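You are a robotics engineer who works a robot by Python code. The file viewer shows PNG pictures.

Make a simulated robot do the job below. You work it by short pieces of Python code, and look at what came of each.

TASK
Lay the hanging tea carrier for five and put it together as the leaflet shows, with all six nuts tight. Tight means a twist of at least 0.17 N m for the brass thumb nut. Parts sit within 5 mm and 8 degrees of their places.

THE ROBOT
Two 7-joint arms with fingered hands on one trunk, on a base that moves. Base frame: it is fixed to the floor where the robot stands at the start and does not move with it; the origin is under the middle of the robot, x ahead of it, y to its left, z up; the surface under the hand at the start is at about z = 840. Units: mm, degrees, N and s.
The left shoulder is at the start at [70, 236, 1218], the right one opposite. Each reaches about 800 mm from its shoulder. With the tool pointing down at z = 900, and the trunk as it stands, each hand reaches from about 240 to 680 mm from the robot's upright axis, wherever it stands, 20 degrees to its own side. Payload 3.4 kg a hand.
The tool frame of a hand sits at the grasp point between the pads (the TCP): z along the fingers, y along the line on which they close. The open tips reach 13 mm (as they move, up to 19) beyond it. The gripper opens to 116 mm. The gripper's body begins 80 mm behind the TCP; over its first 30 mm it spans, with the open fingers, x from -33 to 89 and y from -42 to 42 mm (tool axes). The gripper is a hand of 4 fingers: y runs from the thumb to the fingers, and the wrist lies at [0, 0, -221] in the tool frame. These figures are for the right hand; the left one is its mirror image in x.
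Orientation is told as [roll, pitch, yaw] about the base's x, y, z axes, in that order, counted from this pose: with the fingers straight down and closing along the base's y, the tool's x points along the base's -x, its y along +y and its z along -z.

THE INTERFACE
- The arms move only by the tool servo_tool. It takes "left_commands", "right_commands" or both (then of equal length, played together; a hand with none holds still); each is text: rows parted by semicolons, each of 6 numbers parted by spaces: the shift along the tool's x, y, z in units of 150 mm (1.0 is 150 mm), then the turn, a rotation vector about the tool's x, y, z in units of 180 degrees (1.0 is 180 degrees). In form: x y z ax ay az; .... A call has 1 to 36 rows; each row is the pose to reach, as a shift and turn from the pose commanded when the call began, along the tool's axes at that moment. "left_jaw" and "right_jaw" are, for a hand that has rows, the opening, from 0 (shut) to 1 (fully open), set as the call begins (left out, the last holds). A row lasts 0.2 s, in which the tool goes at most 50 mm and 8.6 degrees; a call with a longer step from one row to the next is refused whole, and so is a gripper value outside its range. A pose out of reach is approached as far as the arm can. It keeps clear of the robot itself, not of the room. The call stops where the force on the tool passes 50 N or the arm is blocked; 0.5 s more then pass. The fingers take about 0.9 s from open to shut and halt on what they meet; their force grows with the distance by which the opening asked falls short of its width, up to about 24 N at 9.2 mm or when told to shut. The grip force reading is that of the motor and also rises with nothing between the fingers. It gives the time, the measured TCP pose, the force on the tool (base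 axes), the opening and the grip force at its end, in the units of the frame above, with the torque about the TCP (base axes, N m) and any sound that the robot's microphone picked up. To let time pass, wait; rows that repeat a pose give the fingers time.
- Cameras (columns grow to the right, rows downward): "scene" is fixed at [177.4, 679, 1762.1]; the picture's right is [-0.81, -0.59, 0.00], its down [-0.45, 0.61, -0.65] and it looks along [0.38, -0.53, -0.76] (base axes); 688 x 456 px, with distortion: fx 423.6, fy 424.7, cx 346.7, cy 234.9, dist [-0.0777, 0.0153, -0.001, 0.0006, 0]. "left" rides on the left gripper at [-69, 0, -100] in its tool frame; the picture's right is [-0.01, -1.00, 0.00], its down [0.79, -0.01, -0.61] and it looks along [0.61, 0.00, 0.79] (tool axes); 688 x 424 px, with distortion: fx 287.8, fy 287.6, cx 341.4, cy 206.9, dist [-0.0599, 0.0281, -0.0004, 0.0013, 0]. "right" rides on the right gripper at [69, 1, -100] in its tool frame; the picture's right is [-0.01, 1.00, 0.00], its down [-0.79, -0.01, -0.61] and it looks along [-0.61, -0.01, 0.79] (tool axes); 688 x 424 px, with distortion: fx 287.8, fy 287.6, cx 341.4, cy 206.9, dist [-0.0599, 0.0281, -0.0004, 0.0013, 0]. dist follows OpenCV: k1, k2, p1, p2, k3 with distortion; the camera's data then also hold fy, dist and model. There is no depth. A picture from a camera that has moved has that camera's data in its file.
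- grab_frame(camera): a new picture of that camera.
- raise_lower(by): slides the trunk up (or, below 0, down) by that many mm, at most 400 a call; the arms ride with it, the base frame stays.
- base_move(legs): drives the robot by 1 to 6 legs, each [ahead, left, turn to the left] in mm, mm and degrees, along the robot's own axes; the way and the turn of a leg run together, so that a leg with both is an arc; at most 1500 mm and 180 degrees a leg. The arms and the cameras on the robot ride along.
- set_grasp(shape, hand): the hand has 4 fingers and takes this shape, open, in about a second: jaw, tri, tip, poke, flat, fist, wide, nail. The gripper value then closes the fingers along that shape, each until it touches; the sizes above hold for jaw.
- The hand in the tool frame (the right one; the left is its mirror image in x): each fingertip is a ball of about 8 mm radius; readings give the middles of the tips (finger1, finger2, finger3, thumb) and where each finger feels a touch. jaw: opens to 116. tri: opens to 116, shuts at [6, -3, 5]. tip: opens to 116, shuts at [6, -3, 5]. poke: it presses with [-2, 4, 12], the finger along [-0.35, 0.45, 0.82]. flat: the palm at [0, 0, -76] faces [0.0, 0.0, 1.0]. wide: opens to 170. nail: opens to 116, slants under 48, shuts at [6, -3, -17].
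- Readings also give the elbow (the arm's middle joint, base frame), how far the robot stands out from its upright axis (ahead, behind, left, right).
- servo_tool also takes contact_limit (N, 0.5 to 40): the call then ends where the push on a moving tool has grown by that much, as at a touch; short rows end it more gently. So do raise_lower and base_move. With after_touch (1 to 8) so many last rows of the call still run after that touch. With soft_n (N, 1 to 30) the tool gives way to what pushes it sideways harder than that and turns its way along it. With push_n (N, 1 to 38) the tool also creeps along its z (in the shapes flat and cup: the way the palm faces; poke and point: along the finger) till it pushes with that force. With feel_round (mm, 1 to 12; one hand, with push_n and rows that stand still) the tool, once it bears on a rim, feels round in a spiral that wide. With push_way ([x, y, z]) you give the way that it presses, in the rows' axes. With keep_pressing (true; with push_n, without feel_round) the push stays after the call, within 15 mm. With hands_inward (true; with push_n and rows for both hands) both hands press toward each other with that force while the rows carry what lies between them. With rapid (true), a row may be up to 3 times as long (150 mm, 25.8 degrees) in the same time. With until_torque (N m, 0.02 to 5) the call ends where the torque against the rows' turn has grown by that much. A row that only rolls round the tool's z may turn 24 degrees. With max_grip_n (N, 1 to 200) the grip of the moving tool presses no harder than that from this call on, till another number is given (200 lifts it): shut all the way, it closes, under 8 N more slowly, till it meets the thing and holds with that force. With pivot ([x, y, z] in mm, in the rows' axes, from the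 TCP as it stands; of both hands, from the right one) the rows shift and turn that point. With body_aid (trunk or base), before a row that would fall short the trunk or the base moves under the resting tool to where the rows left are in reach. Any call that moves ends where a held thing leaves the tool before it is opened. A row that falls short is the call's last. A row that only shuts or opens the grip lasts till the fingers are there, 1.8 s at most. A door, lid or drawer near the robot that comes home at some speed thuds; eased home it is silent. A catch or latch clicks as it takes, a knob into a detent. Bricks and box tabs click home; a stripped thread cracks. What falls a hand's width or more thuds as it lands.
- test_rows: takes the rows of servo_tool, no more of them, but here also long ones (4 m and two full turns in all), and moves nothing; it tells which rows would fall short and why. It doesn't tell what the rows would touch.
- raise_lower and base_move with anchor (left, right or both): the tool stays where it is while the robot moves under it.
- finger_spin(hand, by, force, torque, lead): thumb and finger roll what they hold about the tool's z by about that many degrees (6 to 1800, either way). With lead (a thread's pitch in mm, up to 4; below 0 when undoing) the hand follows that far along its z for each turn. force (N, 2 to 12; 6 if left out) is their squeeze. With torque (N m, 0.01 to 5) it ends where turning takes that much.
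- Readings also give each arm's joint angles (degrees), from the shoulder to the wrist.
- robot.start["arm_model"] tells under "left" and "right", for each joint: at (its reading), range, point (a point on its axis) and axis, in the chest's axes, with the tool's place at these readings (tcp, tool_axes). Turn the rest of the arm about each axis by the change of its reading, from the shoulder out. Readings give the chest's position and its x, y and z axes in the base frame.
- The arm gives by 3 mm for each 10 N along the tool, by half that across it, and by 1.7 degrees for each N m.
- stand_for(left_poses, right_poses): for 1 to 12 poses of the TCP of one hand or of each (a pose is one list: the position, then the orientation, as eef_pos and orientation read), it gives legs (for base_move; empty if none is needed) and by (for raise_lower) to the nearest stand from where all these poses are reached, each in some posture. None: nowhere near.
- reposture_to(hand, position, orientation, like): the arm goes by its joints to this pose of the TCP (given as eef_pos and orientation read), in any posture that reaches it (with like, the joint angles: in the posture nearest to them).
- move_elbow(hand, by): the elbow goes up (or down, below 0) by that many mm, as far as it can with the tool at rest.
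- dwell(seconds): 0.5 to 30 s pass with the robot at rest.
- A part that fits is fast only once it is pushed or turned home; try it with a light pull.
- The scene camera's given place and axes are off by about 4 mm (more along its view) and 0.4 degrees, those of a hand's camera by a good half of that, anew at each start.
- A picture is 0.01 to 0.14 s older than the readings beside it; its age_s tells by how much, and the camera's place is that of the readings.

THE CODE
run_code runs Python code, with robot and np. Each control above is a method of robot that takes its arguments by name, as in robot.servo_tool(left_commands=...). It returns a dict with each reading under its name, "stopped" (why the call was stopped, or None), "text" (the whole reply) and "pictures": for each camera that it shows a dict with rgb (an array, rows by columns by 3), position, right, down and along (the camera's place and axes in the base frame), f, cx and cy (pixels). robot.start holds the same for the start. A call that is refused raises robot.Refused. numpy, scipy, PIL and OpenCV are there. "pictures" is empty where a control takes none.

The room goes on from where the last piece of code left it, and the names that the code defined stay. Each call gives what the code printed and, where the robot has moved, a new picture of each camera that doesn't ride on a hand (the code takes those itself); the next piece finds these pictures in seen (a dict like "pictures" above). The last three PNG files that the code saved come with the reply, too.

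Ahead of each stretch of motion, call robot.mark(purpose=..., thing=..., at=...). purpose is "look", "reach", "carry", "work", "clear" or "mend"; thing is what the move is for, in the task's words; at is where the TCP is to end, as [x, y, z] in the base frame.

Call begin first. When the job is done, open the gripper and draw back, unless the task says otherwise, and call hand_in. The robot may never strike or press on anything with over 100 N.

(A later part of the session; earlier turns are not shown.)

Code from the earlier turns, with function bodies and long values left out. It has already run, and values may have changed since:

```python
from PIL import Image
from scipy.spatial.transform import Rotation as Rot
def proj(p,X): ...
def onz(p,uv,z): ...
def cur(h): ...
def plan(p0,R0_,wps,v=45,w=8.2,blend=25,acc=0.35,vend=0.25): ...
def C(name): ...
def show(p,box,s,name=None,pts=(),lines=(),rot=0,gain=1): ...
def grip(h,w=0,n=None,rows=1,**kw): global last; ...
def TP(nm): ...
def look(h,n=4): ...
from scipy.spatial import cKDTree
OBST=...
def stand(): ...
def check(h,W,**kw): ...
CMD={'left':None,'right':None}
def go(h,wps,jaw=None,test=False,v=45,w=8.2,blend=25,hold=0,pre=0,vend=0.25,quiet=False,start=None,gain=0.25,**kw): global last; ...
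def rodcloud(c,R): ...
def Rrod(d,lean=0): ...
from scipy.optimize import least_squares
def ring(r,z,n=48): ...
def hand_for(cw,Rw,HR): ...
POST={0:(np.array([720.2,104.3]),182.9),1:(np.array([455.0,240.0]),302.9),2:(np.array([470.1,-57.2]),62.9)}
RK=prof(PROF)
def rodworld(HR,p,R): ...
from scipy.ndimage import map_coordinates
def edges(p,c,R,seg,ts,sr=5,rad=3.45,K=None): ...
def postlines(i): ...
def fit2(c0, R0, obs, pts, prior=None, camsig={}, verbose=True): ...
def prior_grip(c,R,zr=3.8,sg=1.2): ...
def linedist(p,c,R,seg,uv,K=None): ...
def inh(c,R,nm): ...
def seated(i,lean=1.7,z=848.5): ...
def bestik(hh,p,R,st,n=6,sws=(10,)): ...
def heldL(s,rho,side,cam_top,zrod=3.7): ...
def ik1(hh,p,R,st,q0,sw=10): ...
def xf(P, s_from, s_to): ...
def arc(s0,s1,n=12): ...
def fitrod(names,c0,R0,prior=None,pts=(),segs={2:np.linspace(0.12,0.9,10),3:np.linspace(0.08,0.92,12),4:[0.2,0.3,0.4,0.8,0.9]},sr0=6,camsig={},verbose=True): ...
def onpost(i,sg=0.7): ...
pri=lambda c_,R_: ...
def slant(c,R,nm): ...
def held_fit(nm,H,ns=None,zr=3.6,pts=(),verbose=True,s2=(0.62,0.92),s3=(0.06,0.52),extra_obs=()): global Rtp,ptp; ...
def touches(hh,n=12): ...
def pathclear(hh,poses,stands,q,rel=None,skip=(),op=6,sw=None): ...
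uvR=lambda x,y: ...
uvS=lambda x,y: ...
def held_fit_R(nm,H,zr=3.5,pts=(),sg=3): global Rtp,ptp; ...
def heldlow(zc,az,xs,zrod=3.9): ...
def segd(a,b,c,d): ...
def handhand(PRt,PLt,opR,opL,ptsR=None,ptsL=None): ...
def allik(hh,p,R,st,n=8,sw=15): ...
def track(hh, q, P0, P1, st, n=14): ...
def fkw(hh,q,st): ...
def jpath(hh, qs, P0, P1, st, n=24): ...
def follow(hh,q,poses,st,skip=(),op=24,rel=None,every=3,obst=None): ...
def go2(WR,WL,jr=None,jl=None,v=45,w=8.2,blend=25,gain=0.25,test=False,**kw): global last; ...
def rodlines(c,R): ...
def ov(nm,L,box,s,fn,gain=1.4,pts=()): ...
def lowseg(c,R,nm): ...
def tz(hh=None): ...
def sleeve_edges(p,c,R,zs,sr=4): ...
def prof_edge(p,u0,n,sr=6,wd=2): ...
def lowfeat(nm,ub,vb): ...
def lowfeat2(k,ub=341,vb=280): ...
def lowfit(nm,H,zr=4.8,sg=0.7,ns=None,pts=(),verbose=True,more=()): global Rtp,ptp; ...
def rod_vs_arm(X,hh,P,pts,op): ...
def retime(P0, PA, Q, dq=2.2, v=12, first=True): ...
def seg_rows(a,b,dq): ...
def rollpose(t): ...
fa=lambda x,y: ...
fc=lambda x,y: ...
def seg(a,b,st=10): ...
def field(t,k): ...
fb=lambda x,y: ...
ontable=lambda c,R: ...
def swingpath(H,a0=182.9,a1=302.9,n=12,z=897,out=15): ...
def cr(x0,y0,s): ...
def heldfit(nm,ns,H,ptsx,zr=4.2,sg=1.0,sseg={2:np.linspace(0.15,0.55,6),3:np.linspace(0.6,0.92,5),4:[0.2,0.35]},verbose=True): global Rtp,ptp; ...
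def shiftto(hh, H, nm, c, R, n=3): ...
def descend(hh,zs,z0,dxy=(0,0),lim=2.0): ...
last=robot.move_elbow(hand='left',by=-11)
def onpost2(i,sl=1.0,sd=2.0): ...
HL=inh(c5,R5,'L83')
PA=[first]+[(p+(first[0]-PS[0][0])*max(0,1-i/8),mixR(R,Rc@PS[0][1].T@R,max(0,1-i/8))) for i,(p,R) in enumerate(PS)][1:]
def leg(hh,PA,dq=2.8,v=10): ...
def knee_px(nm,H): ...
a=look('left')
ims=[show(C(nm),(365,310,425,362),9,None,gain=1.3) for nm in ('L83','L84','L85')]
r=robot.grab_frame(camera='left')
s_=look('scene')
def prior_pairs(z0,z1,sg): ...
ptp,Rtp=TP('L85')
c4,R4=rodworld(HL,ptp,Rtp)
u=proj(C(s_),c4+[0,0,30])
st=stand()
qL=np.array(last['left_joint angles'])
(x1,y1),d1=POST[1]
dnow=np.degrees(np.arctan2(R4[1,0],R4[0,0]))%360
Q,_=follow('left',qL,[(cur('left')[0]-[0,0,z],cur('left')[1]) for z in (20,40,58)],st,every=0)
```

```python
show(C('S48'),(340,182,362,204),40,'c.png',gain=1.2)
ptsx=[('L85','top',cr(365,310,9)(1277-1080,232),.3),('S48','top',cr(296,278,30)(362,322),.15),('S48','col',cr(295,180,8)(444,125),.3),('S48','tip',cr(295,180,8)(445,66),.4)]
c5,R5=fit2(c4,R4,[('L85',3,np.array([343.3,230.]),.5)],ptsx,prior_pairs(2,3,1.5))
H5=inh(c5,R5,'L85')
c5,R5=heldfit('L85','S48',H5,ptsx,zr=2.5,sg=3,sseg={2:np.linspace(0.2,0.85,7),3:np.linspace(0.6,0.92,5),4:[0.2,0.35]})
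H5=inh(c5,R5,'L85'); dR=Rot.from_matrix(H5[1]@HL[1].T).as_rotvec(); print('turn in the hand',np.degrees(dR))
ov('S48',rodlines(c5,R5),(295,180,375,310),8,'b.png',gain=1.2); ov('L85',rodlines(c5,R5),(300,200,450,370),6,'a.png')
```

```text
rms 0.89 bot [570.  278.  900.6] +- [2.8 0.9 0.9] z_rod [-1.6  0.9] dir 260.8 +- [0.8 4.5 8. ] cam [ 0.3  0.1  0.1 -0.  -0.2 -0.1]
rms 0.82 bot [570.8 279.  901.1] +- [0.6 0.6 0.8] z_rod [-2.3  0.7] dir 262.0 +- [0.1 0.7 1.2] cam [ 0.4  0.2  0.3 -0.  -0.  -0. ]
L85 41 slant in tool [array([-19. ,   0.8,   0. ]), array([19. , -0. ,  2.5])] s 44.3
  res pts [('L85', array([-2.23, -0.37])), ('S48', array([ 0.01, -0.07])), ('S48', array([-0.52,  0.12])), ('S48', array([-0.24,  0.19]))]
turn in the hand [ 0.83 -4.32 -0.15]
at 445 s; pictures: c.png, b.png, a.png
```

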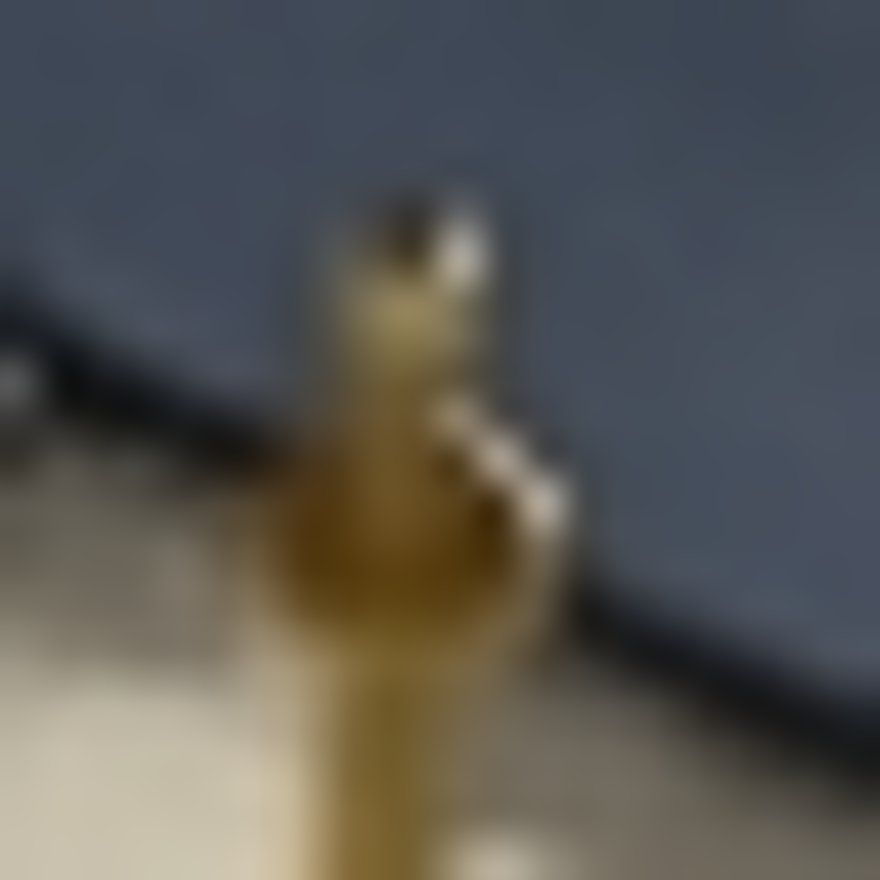

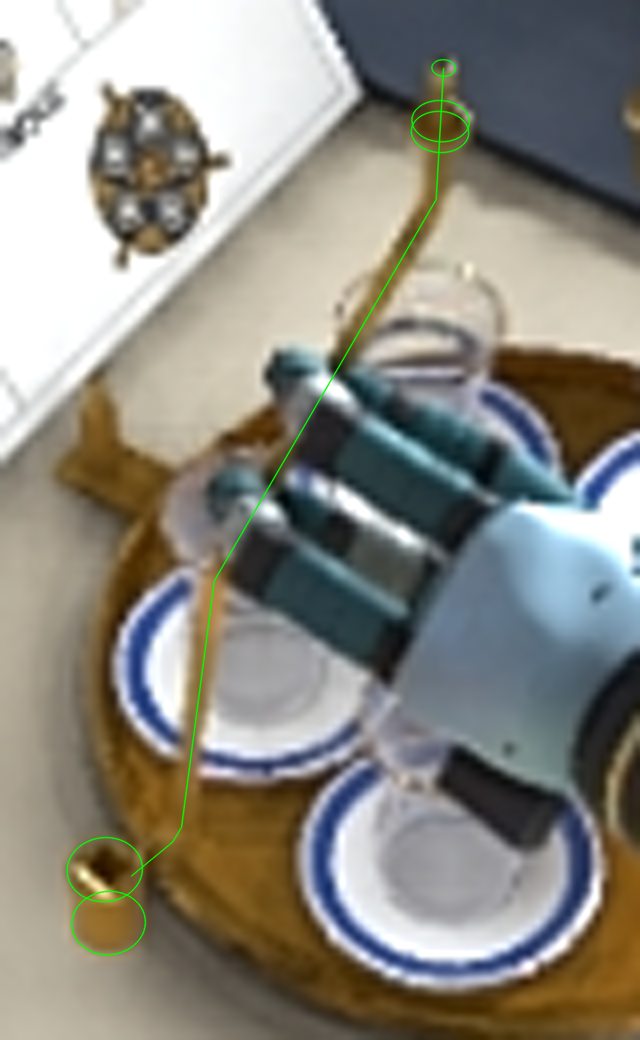

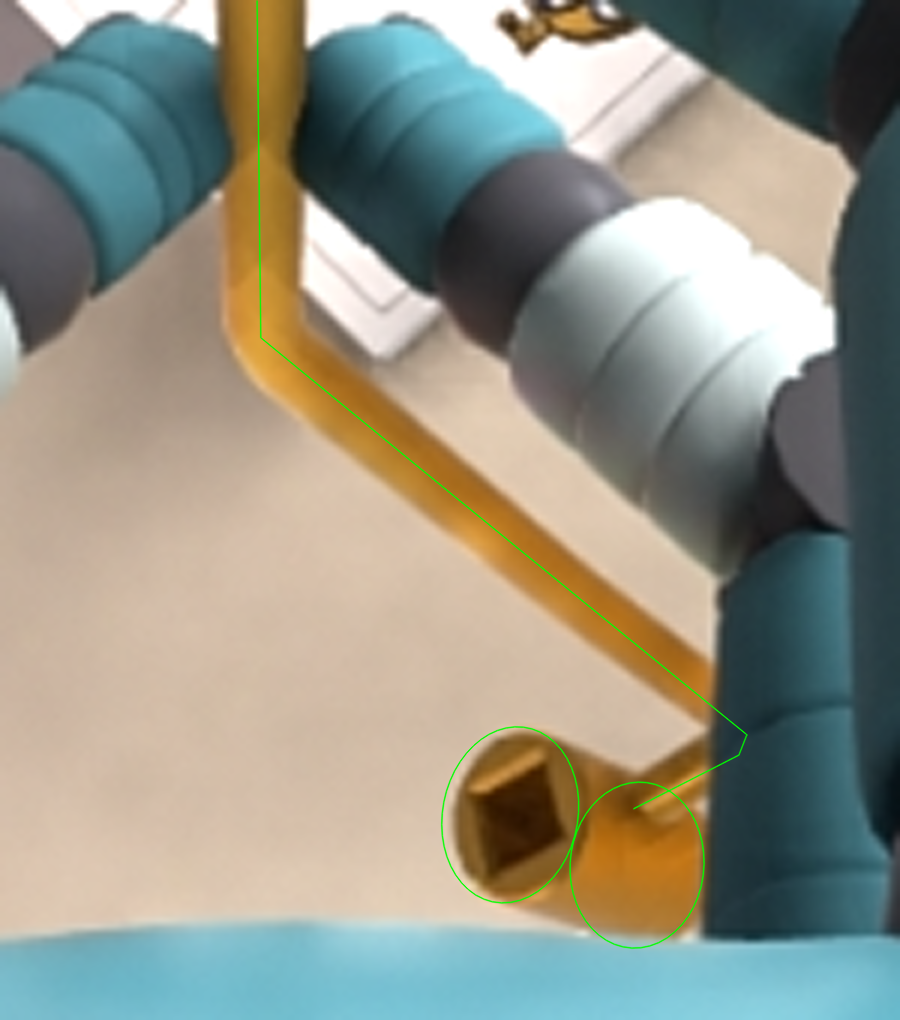

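```python
def sleeve_px(nm,u0):
    # middle of the dark square hole in the sleeve's top
    p=C(nm); im=p.get('flt',p['rgb']).astype(float).sum(2); u=np.array(u0,float)
    for it in range(5):
        gx,gy=np.meshgrid(np.arange(-10,10.1,.25),np.arange(-10,10.1,.25)); v=map_coordinates(im,[u[1]+gy,u[0]+gx],order=1); m=np.hypot(gx,gy)<9.5
        lo,hi=np.percentile(v[m],10),np.percentile(v[m],75); w=np.clip((lo+0.6*(hi-lo)-v)/(0.3*(hi-lo)),0,1)*m; u=u+[(w*gx).sum()/w.sum(),(w*gy).sum()/w.sum()]
    return u.round(2)
print(sleeve_px('L83',(388,346)),sleeve_px('L84',(388,344)),sleeve_px('L85',(386.5,335.5)))
grip('left',0,15,rows=2); tz('left')
a=look('left'); print(a,knee_px(a,H5),sleeve_px(a,(386.5,335.5)))
ims=[show(C(nm),(300,100,420,362),5,None,gain=1.2) for nm in ('L85',a)]
Image.fromarray(np.hstack(ims)).save('a.png')
```

```text
[387.37 346.31] [387.88 344.8 ] [386.   336.28]
t 446.2 stopped stopped in row 2 (left hand): the held thing left the tool; the commanded pose is now the measured one base [22.6, 102.1, -28.0] chest z 1366.1
left [552.8, 203.1, 1061.2] [82.6, -46.0, -95.4] F [0.3, -0.5, -0.2] T [0.01, -0.04, -0.01] w 0.0 g 15.1 q [-22.6, 64.8, -36.2, 125.1, 116.0, 70.5, -18.4]
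  tips [[-18.5, 3.1, 2.0], [18.5, 4.6, 2.6], [19.6, -4.7, 2.7], [-18.8, -4.1, 3.1]] {'left_touch': [None, None, [20.4, -21.3, -64.0], None]}
left touch z at -x [] at +x [-64.0] mean -64.0 w 0.0 g 15.1
L86 (array([342.46, 244.93]), np.float64(49.51), np.float64(1.35)) [400.87 338.22]
at 446 s; pictures: scene, a.png
```

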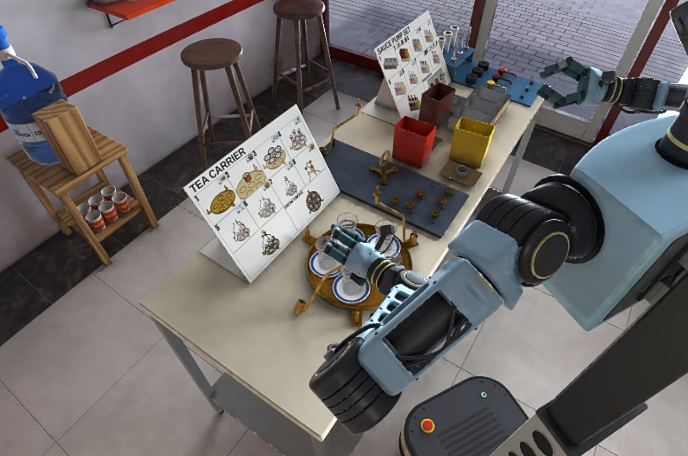

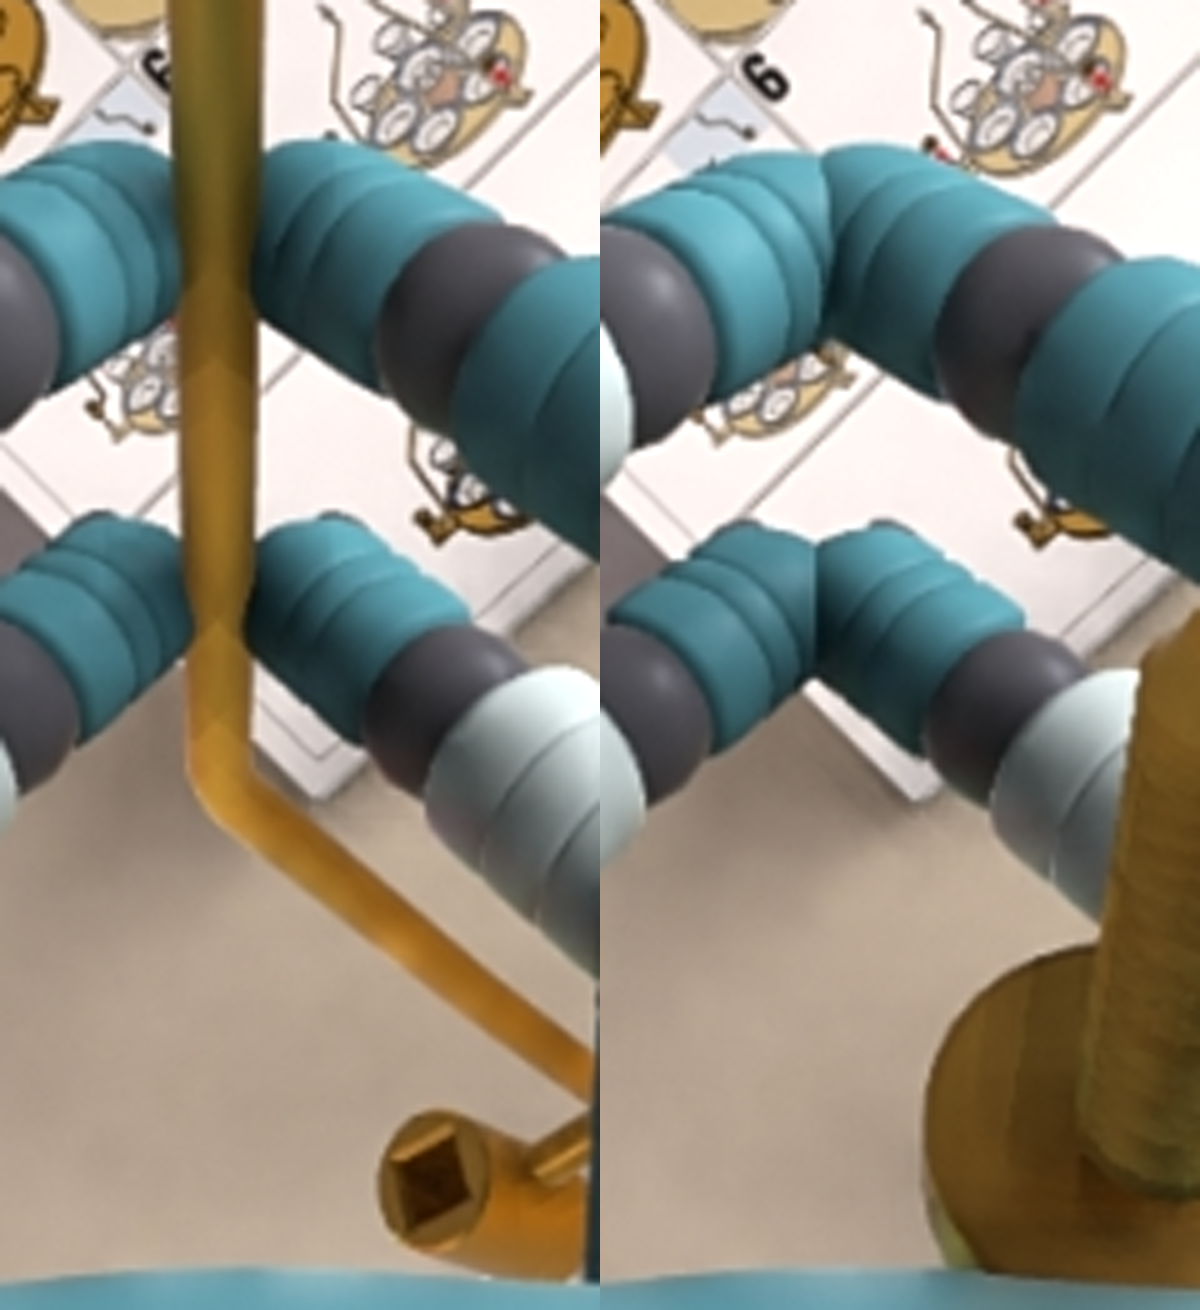

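```python
print(last['text']); CMD['left']=None
s_=look('scene'); b=look('right'); print(s_,b)
show(C('L86'),(0,0,688,424),2,'a.png',gain=1.3); show(C(s_),(280,200,430,335),8,'c.png',gain=1.2); show(C(b),(0,0,688,424),2,'b.png',gain=1.3)
```

```text
time: 446.2
left_eef_pos: [552.8, 203.1, 1061.2]
left_orientation: [82.6, -46.0, -95.4]
left_ft_force: [0.3, -0.5, -0.2]
left_mean force: [0.18, 0.3, -1.01]
left_wrist_torque: [0.01, -0.04, -0.01]
left_grip_width: 0.0
left_finger_force: 15.1
left_shape: jaw
left_fingertips: [[-18.5, 3.1, 2.0], [18.5, 4.6, 2.6], [19.6, -4.7, 2.7], [-18.8, -4.1, 3.1]]
left_touch: [-, -, [20.4, -21.3, -64.0], -]
left_joint angles: [-22.6, 64.8, -36.2, 125.1, 116.0, 70.5, -18.4]
left_elbow: [282.2, 505.3, 1235.2]
right_eef_pos: [328.4, -348.7, 1262.4]
right_orientation: [87.9, 46.5, -69.3]
right_ft_force: [-1.0, -0.9, 0.1]
right_mean force: [-0.16, 0.25, 0.28]
right_wrist_torque: [-0.02, 0.0, 0.02]
right_grip_width: 27.4
right_finger_force: 0.0
right_shape: jaw
right_fingertips: [[19.0, 21.0, 4.4], [-19.2, 20.9, 4.2], [-19.4, -20.9, 5.3], [18.5, -21.7, 4.3]]
right_joint angles: [89.4, 97.8, -107.9, 118.9, -163.7, -31.1, -73.3]
right_elbow: [-163.6, -374.3, 1358.5]
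left joints allow a turn about the tool's z of: [160.0, -200.0]
trunk travel left (down, up): [-872.0, 68.0]
robot x, y, heading: [22.6, 102.1, -28.0]
stands out: [520.0, 263.0, 551.0, 572.0]
chest position: [24.2, 102.4, 1366.1]
chest axes: [[0.8826, -0.47, -0.0012], [0.47, 0.8826, 0.0003], [0.0009, -0.0008, 1.0]]
stopped in row 2 (left hand): the held thing left the tool; the commanded pose is now the measured one
S49 R79
at 446 s; pictures: a.png, c.png, b.png
```

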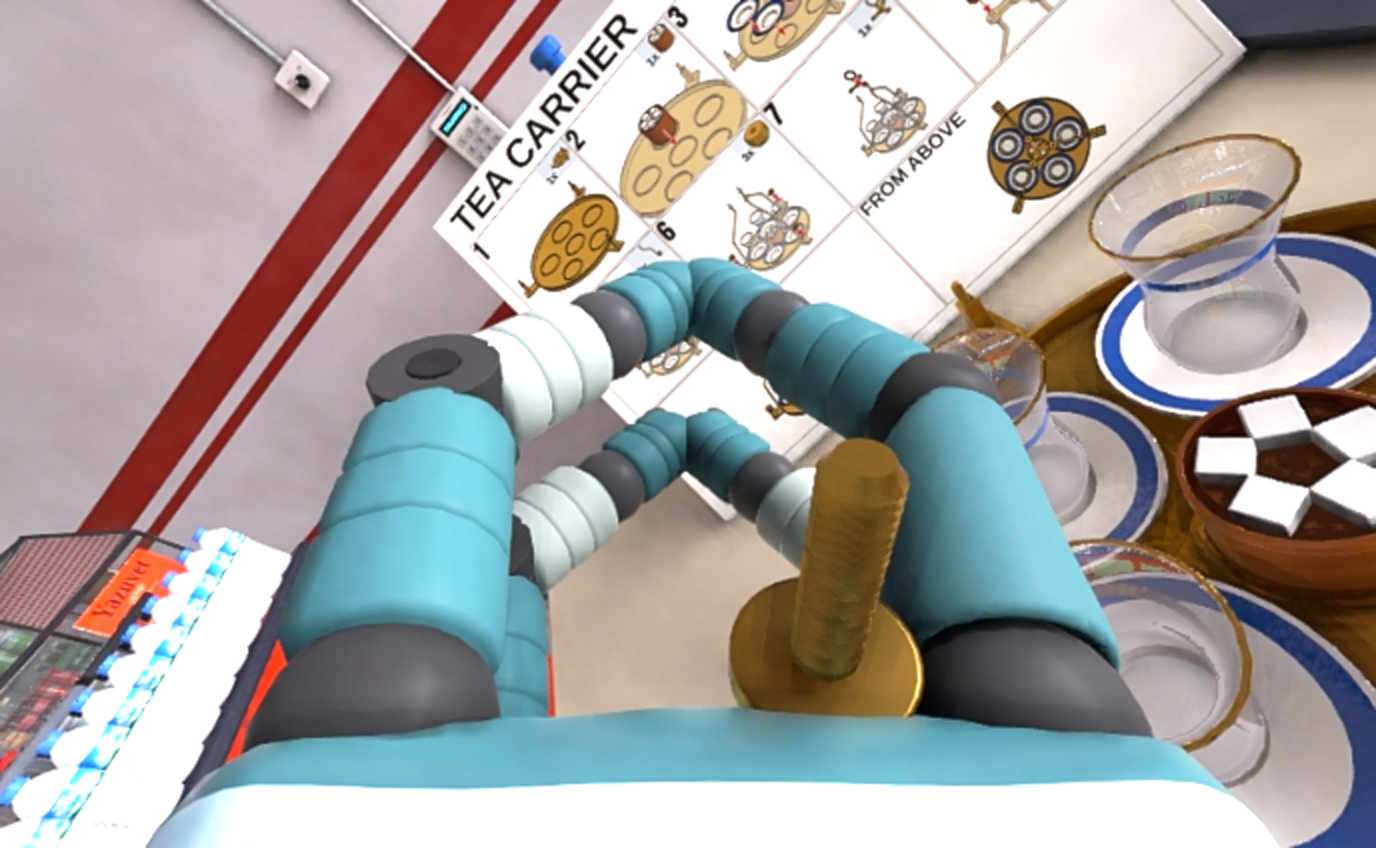

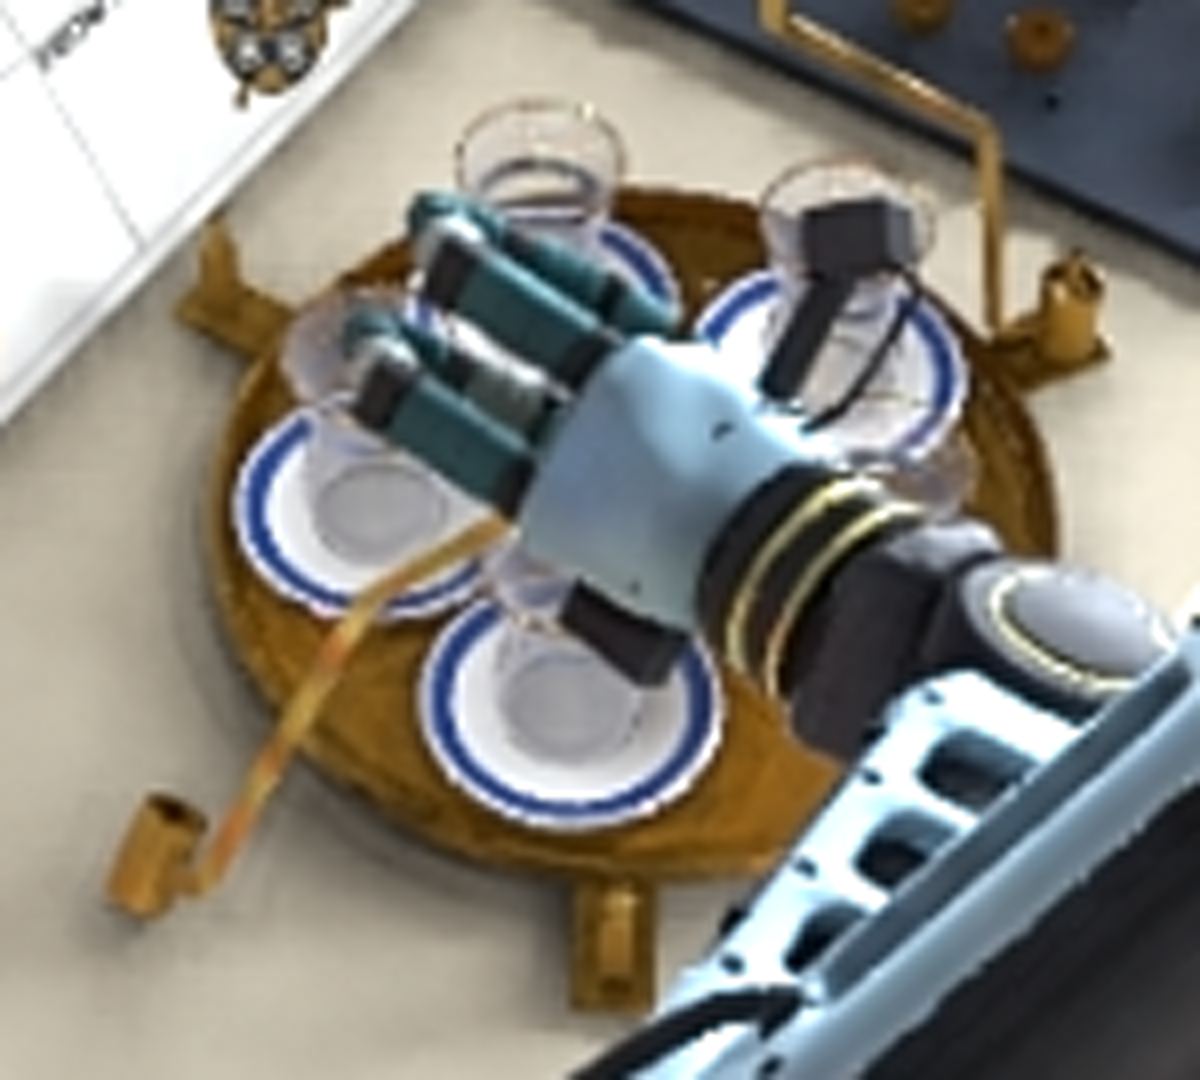

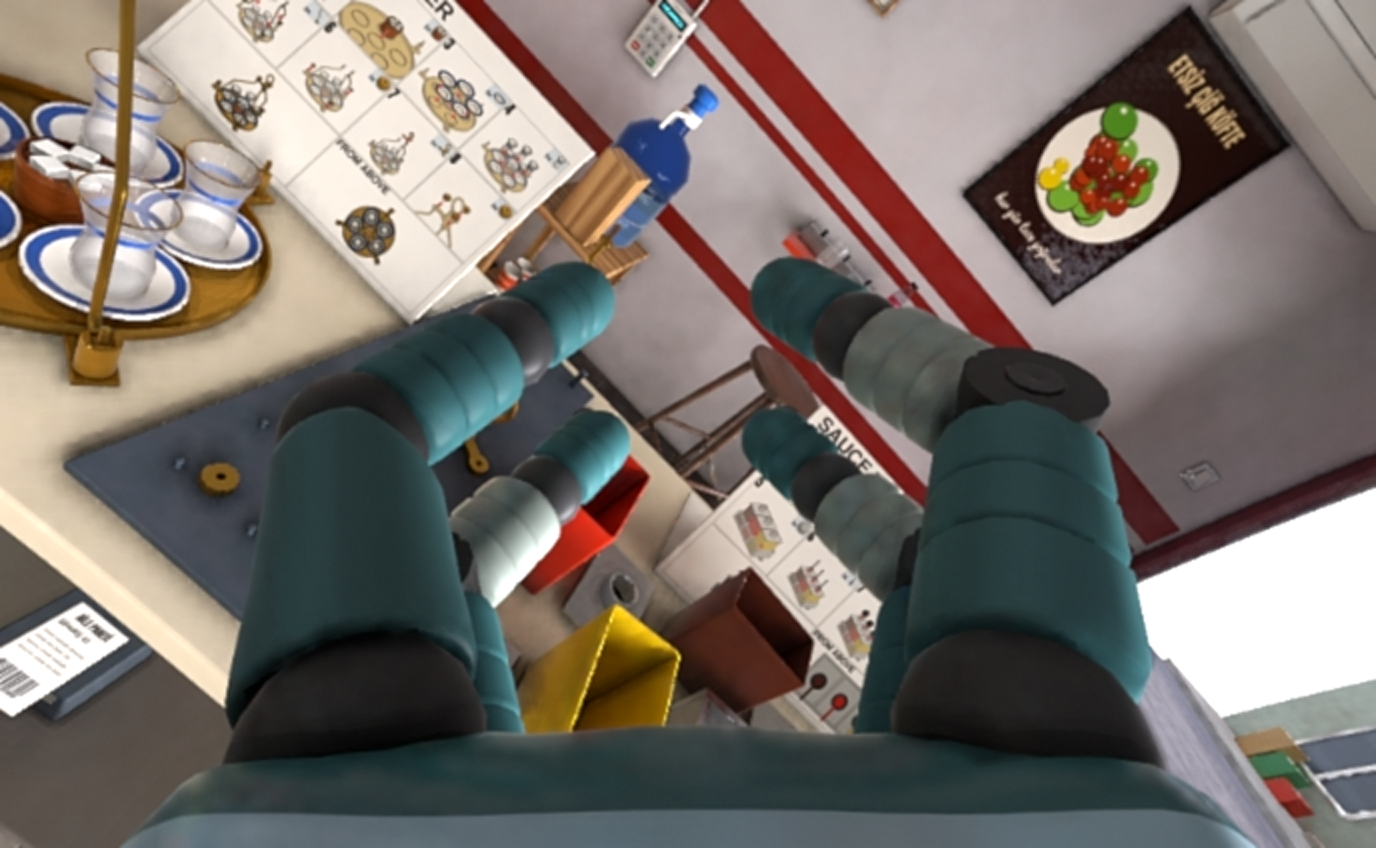

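```python
f1=cr(0,0,2); f2=cr(280,200,8)
obs=[('S49',2,f2(225,850),.25),('S49',2,f2(345,630),.25),('S49',3,f2(400,580),.25),('S49',3,f2(490,525),.25),('L86',4,f1(832,640),1),('L86',4,f1(853,520),1)]
pts=[('S49','top',f2(175,815),.3),('S49','bot',f2(138,895),.4),('L86','tip',f1(863,460),4),('L86',(130,0,247.7),f1(826,655),4)]
ontable=lambda c,R:[(c[2]-842.2-10.7*np.hypot(R[0,2],R[1,2]))/0.7]
cG,RG=fit2(np.array([570,320,846.]),Rrod(245,22),obs,pts,ontable)
for it in range(2):
    o2=[o for o in obs if o[0]=='L86']
    for sg_,ts in ((2,np.linspace(.1,.92,10)),(3,np.linspace(.08,.4,5))):
        o2+=[('S49',e[0],(e[2]+e[3])/2,.25) for e in edges(C('S49'),cG,RG,sg_,ts,1.5) if .75<e[4]<1.3]
    cG,RG=fit2(cG,RG,o2,pts,ontable)
for k,nm_ in ((2,'corner'),(3,'knee'),(4,'bend'),(5,'tip')): print(nm_,(cG+RG@RK[k]).round(1),(cur('left')[1].T@(cG+RG@RK[k]-cur('left')[0])).round(1))
print(RG.round(3)); OBST['F']=rodcloud(cG,RG)
print({k:round(cKDTree(OBST[k]).query(OBST['F'])[0].min()) for k in ('g3','g4','g5','pot')})
ov('S49',rodlines(cG,RG),(280,200,430,335),8,'c.png',gain=1.2); ov('L86',rodlines(cG,RG),(300,180,520,400),5,'a.png')
```

```text
rms 0.86 bot [585.9 309.3 849.4] +- [1.1 0.9 0.8] z_rod [  0.4 -38.3] dir 156.4 +- [0.7 0.9 1.1] cam [ 0.3 -0.   0.1 -0.3  0.  -0.1]
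rms 0.64 bot [586.8 309.4 849.4] +- [0.9 1.1 0.7] z_rod [ -0.5 -38.9] dir 154.8 +- [0.8 0.8 1.5] cam [-0.1  0.2 -0.1  0.1 -0.2  0.2]
rms 0.65 bot [586.8 309.4 849.4] +- [0.9 1.1 0.7] z_rod [ -0.4 -38.8] dir 154.8 +- [0.8 0.9 1.6] cam [-0.1  0.2 -0.1  0.1 -0.2  0.2]
corner [560.7 308.8 874.4] [208.  -53.4   4.8]
knee [546.7 241.6 959.5] [ 99.4 -44.4  -4. ]
bend [ 475.3  213.3 1056.1] [  5.6 -11.5 -77.3]
tip [ 474.9  180.1 1092.1] [-43.2  -9.9 -74.8]
[[-0.84 -0.53 -0.01]
 [ 0.4  -0.62 -0.68]
 [ 0.36 -0.58  0.73]]
{'g3': 137, 'g4': 88, 'g5': 50, 'pot': 135}
at 446 s; pictures: c.png, a.png
```

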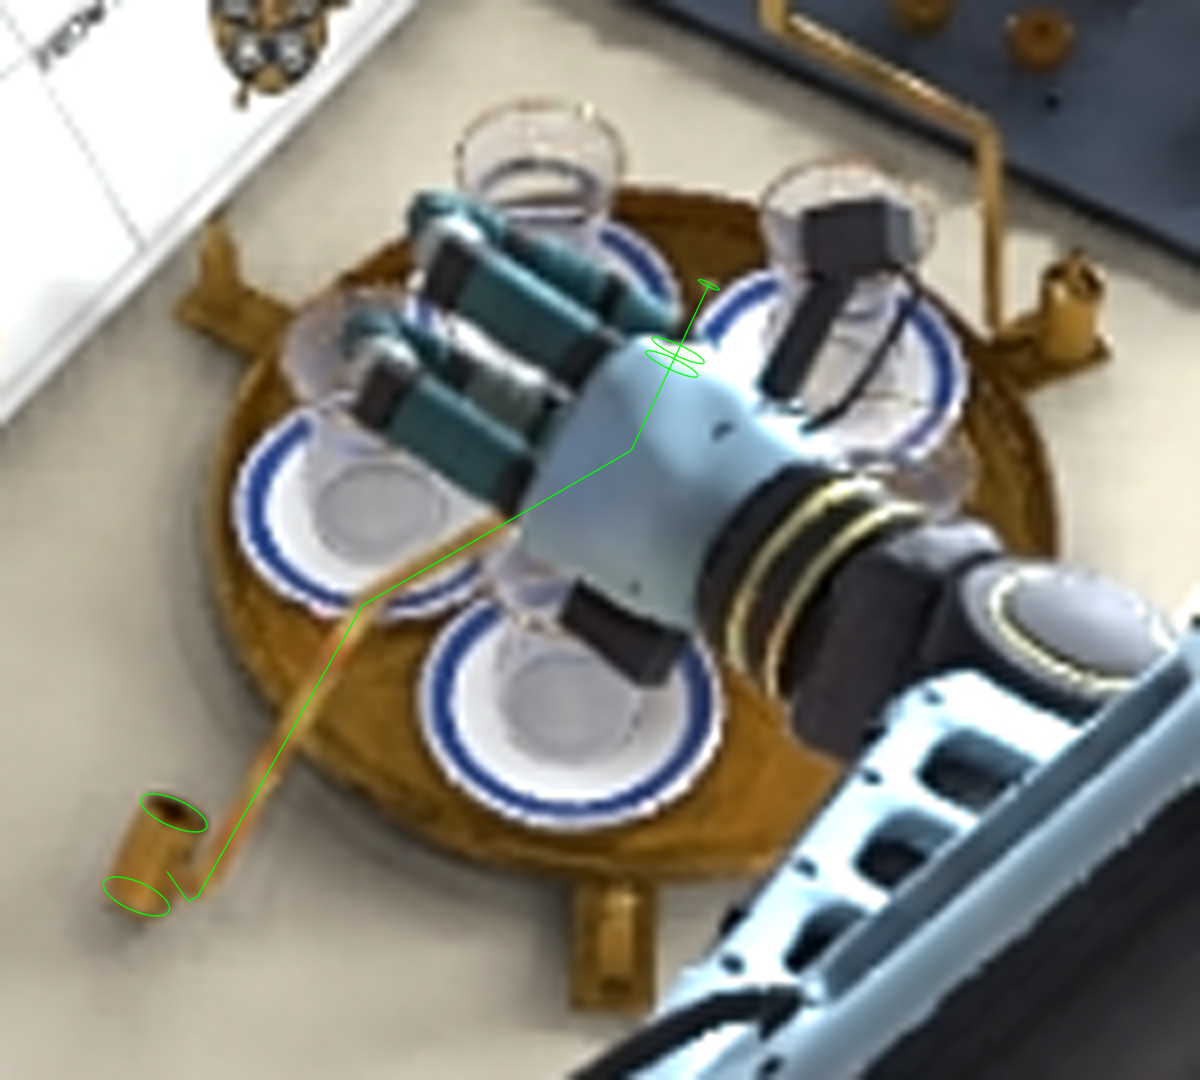

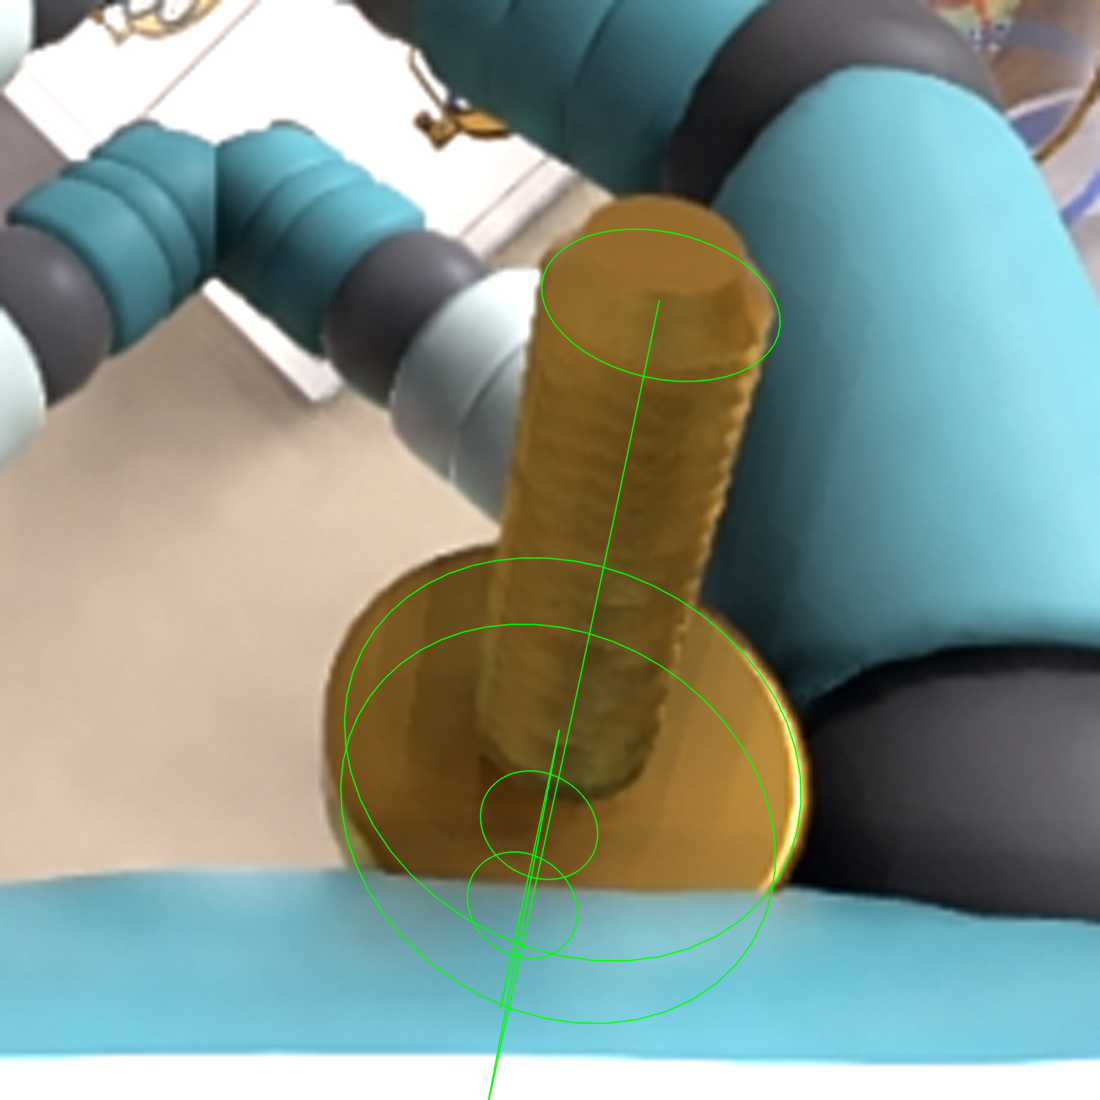

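```python
pS=C('S49')
for uv in ((141,305),(322,440),(200,250)): print(uv,onz(pS,np.array(uv,float),842.2).round())
pl,Rl=cur('left'); st=stand(); qL=np.array(last['left_joint angles'])
S0=cG.copy(); loopc=np.array([0,0,-42.])
def frame(psi,beta,gam):
    a,b,g=np.radians([psi,beta,gam]); u=np.array([np.cos(a)*np.sin(b),np.sin(a)*np.sin(b),np.cos(b)]); hh=np.array([-np.sin(a),np.cos(a),0]); dn=np.array([np.cos(a)*np.cos(b),np.sin(a)*np.cos(b),-np.sin(b)])
    z=np.cos(g)*hh+np.sin(g)*dn; x=-u; return u,np.c_[x,np.cross(z,x),z],dn
def layp(psi,beta,gam,L,S=None):
    u,R,dn=frame(psi,beta,gam); return (S0 if S is None else S)+u*L-R@loopc,R
v=pl+Rl@loopc-S0; print(v,np.linalg.norm(v),np.degrees(np.arctan2(v[1],v[0]))%360,np.degrees(np.arccos(v[2]/np.linalg.norm(v))))
print(frame(225,36,-39)[1].round(2),Rl.round(2))
keys=[(225,33,-25,240),(208,36,-5,234),(190,45,25,230),(168,60,55,228),(150,73,80,228),(142,78.5,90,232)]
W=[layp(*k) for k in keys]
pos,rot=plan(pl,Rl,W,v=25,w=5,blend=20); print(len(pos))
Q,PT_=follow('left',qL,list(zip(pos,rot)),st,skip=('F',),op=0,every=3)
print(abs(np.diff(Q,axis=0)).max(1).round(), W[-1][0])
```

```text
(141, 305) [921. 529. 842.]
(322, 440) [353. 509. 842.]
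(200, 250) [936. 317. 842.]
[-75.1  -98.55 215.56] 248.6335159111019 232.69067807744884 29.88983699884287
[[ 0.42 -0.    0.91]
 [ 0.42  0.89 -0.19]
 [-0.81  0.46  0.37]] [[ 0.07  0.2   0.98]
 [ 0.69  0.7  -0.19]
 [-0.72  0.69 -0.09]]
45
0 [ 551.  203. 1061.] [-23.  65. -37. 124. 114.  70. -16.] e 0 sw -6 (72, 'g5', 'prox') 
3 [ 541.  202. 1061.] [-24.  64. -39. 117.  97.  70.   3.] e 0 sw 4 (67, 'g5', 'prox') 
6 [ 527.  202. 1058.] [-22.  64. -43. 109.  81.  71.  22.] e 0 sw 17 (63, 'g5', 'prox') 
9 [ 509.  205. 1050.] [-24.  74. -45. 108.  73.  68.  32.] e 0 sw 40 (64, 'g5', 'prox') 
12 [ 490.  209. 1042.] [-23.  81. -48. 105.  62.  65.  44.] e 0 sw 51 (72, 'g5', 'dist') 
15 [ 469.  218. 1030.] [-22.  86. -49. 102.  48.  63.  53.] e 0 sw 57 (70, 'g5', 'dist') 
18 [ 448.  228. 1016.] [-20.  89. -49.  98.  33.  62.  61.] e 0 sw 57 (71, 'g5', 'dist') 
21 [ 427.  239. 1003.] [-18.  90. -48.  96.  16.  61.  71.] e 0 sw 54 (77, 'g5', 'dist') 
24 [410. 261. 985.] [-16.  90. -46.  93.  -1.  61.  76.] e 0 sw 51 (90, 'g5', 'dist') 
27 [396. 287. 965.] [-15.  90. -45.  92. -17.  61.  79.] e 0 sw 48 (110, 'g5', 'dist') 
30 [381. 314. 946.] [-14.  91. -44.  93. -33.  60.  82.] e 0 sw 46 (124, 'g5', 'prox') 
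33 [374. 343. 925.] [-14.  91. -43.  96. -48.  57.  85.] e 0 sw 44 (139, 'g5', 'prox') 
36 [378. 377. 903.] [-14.  92. -43.  98. -63.  53.  87.] e 0 sw 45 (158, 'g5', 'prox') 
39 [383. 411. 881.] [-16.  92. -44. 101. -81.  47.  91.] e 0 sw 47 (183, 'g5', 'prox') 
42 [396. 445. 860.] [ -18.   92.  -46.  102. -100.   40.   98.] e 0 sw 51 (202, 'g5', 'back') 
44 [401. 455. 854.] [ -19.   91.  -46.  102. -106.   38.  100.] e 0 sw 52 (206, 'g5', 'back') 
[3. 5. 7. 7. 7. 7. 5. 4. 4. 4. 4. 4. 4. 4. 5. 5. 5. 5. 5. 6. 6. 6. 6. 5. 5. 5. 5. 5. 5. 5. 5. 5. 5. 5. 5. 5. 5. 5. 6. 6. 6. 6. 7. 4. 2.] [401.05 454.56 854.49]
at 446 s; pictures: none, as the robot has not moved
```

```python
keys=[(226,32,-27,240),(210,36,-8,234),(194,44,18,230),(176,58,52,228),(162,70,78,228),(155,77,90,232)]
W=[layp(*k) for k in keys]
robot.mark(purpose='mend',thing='slipped carrier arm: lay it flat on the table',at=W[-1][0].round().tolist())
check('left',W[:3],v=25,w=5,blend=20)
go('left',W[:3],v=25,w=5,blend=20); print(last.get('left_touch'))
a=look('left'); s_=look('scene'); print(a,s_)
show(C(a),(0,0,688,424),2,'a.png',gain=1.3); show(C(s_),(260,220,430,360),7,'c.png',gain=1.2)
```

```text
t 451.5 stopped None base [22.6, 102.1, -28.0] chest z 1366.1
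left [431.9, 230.8, 1006.0] [72.5, -45.8, -166.6] F [-0.2, 0.3, 0.8] T [-0.05, 0.0, 0.05] w 0.0 g 15.0 q [-19.8, 89.0, -47.7, 97.3, 23.3, 60.7, 64.9]
  err [-0.48  1.03  0.17]
[None, None, None, [-23.2, -20.7, -78.7]]
L87 S50
at 452 s; pictures: scene, a.png, c.png
```

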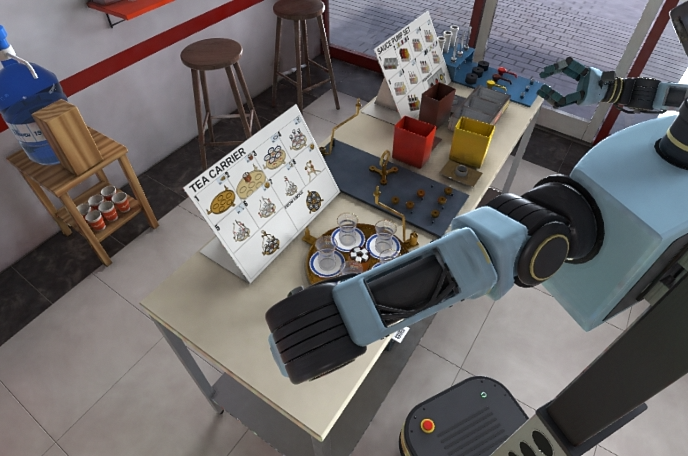

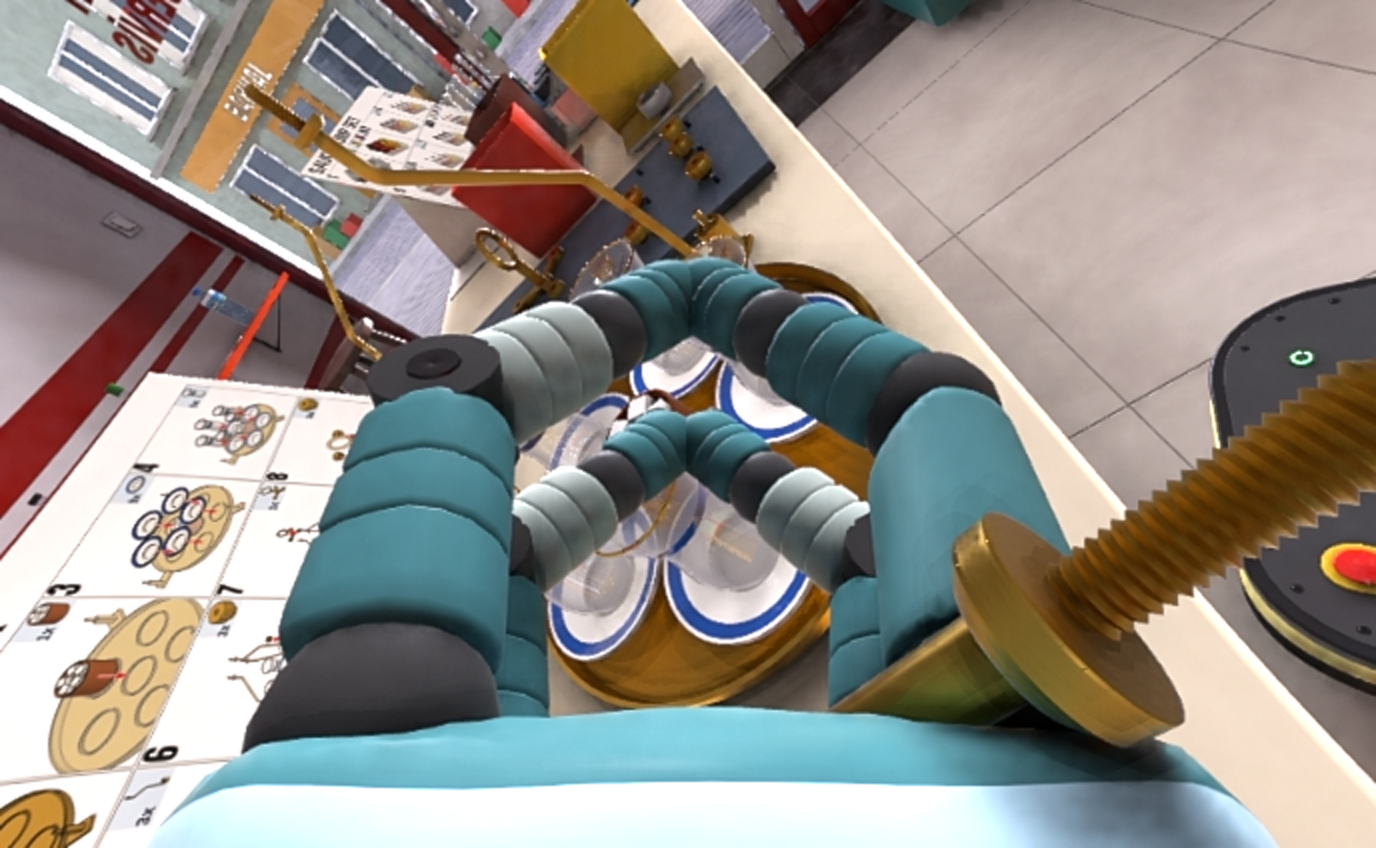

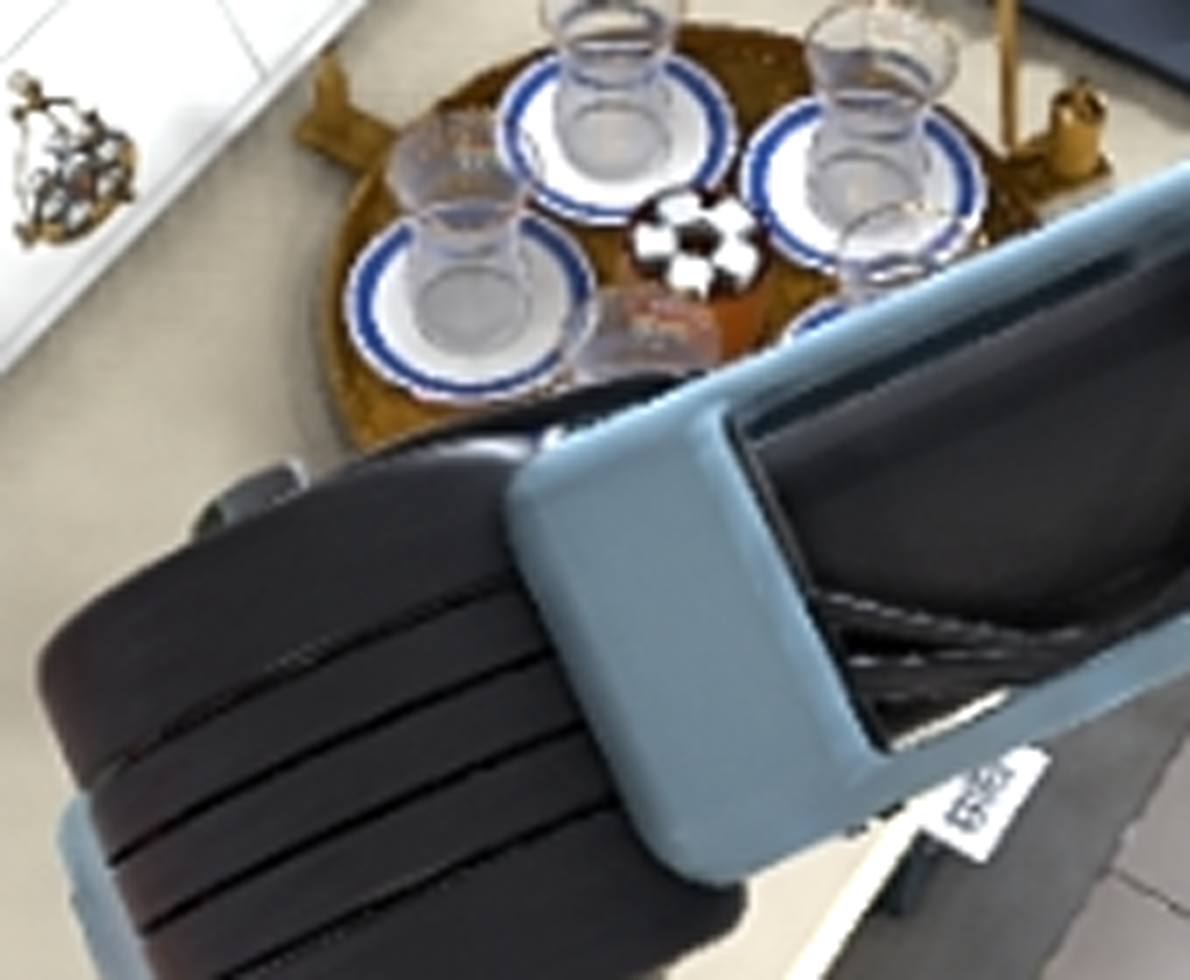

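```python
p=C('L87'); pl,Rl=cur('left')
rim=[f1(990,515),f1(968,540),f1(985,610),f1(1050,685),f1(1130,735),f1(1183,705),f1(1165,640)]  # rim of the collar's top face
def resid(x):
    R=Rot.from_rotvec(x[3:]).as_matrix()@RG; c=cG+x[:3]
    r=[linedist(p,c,R,4,f1(1370,412))/1.5,linedist(p,c,R,4,f1(1100,592))/1.5,linedist(p,c,R,4,f1(930,700))/3]
    r+=list((proj(p,c+R@[130,0,247.7])-f1(1082,606))/2)
    ring_=proj(p,c+ring(7.5,247.7)@R.T+R@[130,0,0]); dense=np.vstack([np.linspace(a,b,10) for a,b in zip(ring_[:-1],ring_[1:])])
    r+=[np.linalg.norm(dense-u,axis=1).min()/3 for u in rim]
    r+=ontable(c,R)+list(x[:2]/15)
    return np.array(r)
best=None
for k in range(30):
    u_,Rf,dn=frame(194,44,18); u0=(RG@[130,0,218]); u0/=np.linalg.norm(u0); ax=np.cross(u0,u_); Rq=Rot.from_rotvec(u_*np.radians(k*12))*Rot.from_rotvec(ax/np.linalg.norm(ax)*np.arccos(u0@u_))
    try: r=least_squares(resid,np.r_[0,0,0,Rq.as_rotvec()],loss='soft_l1')
    except Exception as e: continue
    if best is None or r.cost<best.cost: best=r
x=best.x; R6=Rot.from_rotvec(x[3:]).as_matrix()@RG; c6=cG+x[:3]; print(best.cost,c6.round(1)); print(R6.round(2))
for k,nm_ in ((2,'corner'),(3,'knee'),(4,'bend'),(5,'tip')): print(nm_,(c6+R6@RK[k]).round(1),(Rl.T@(c6+R6@RK[k]-pl)).round(1))
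ov('L87',rodlines(c6,R6),(344,120,688,424),3,'a.png')
```

```text
9.17211043724297 [592.6 301.  852.4]
[[ 0.23 -0.2  -0.95]
 [ 0.31  0.94 -0.12]
 [ 0.92 -0.26  0.28]]
corner [581.7 308.1 886.1] [200.   20.  -48.8]
knee [482.4 299.4 931.1] [ 99.1 -21.9 -50.8]
bend [ 415.7  314.  1034. ] [-17.6  -4.4 -87.4]
tip [ 369.2  307.9 1047.9] [-60.1 -28.6 -84.9]
at 452 s; pictures: a.png
```

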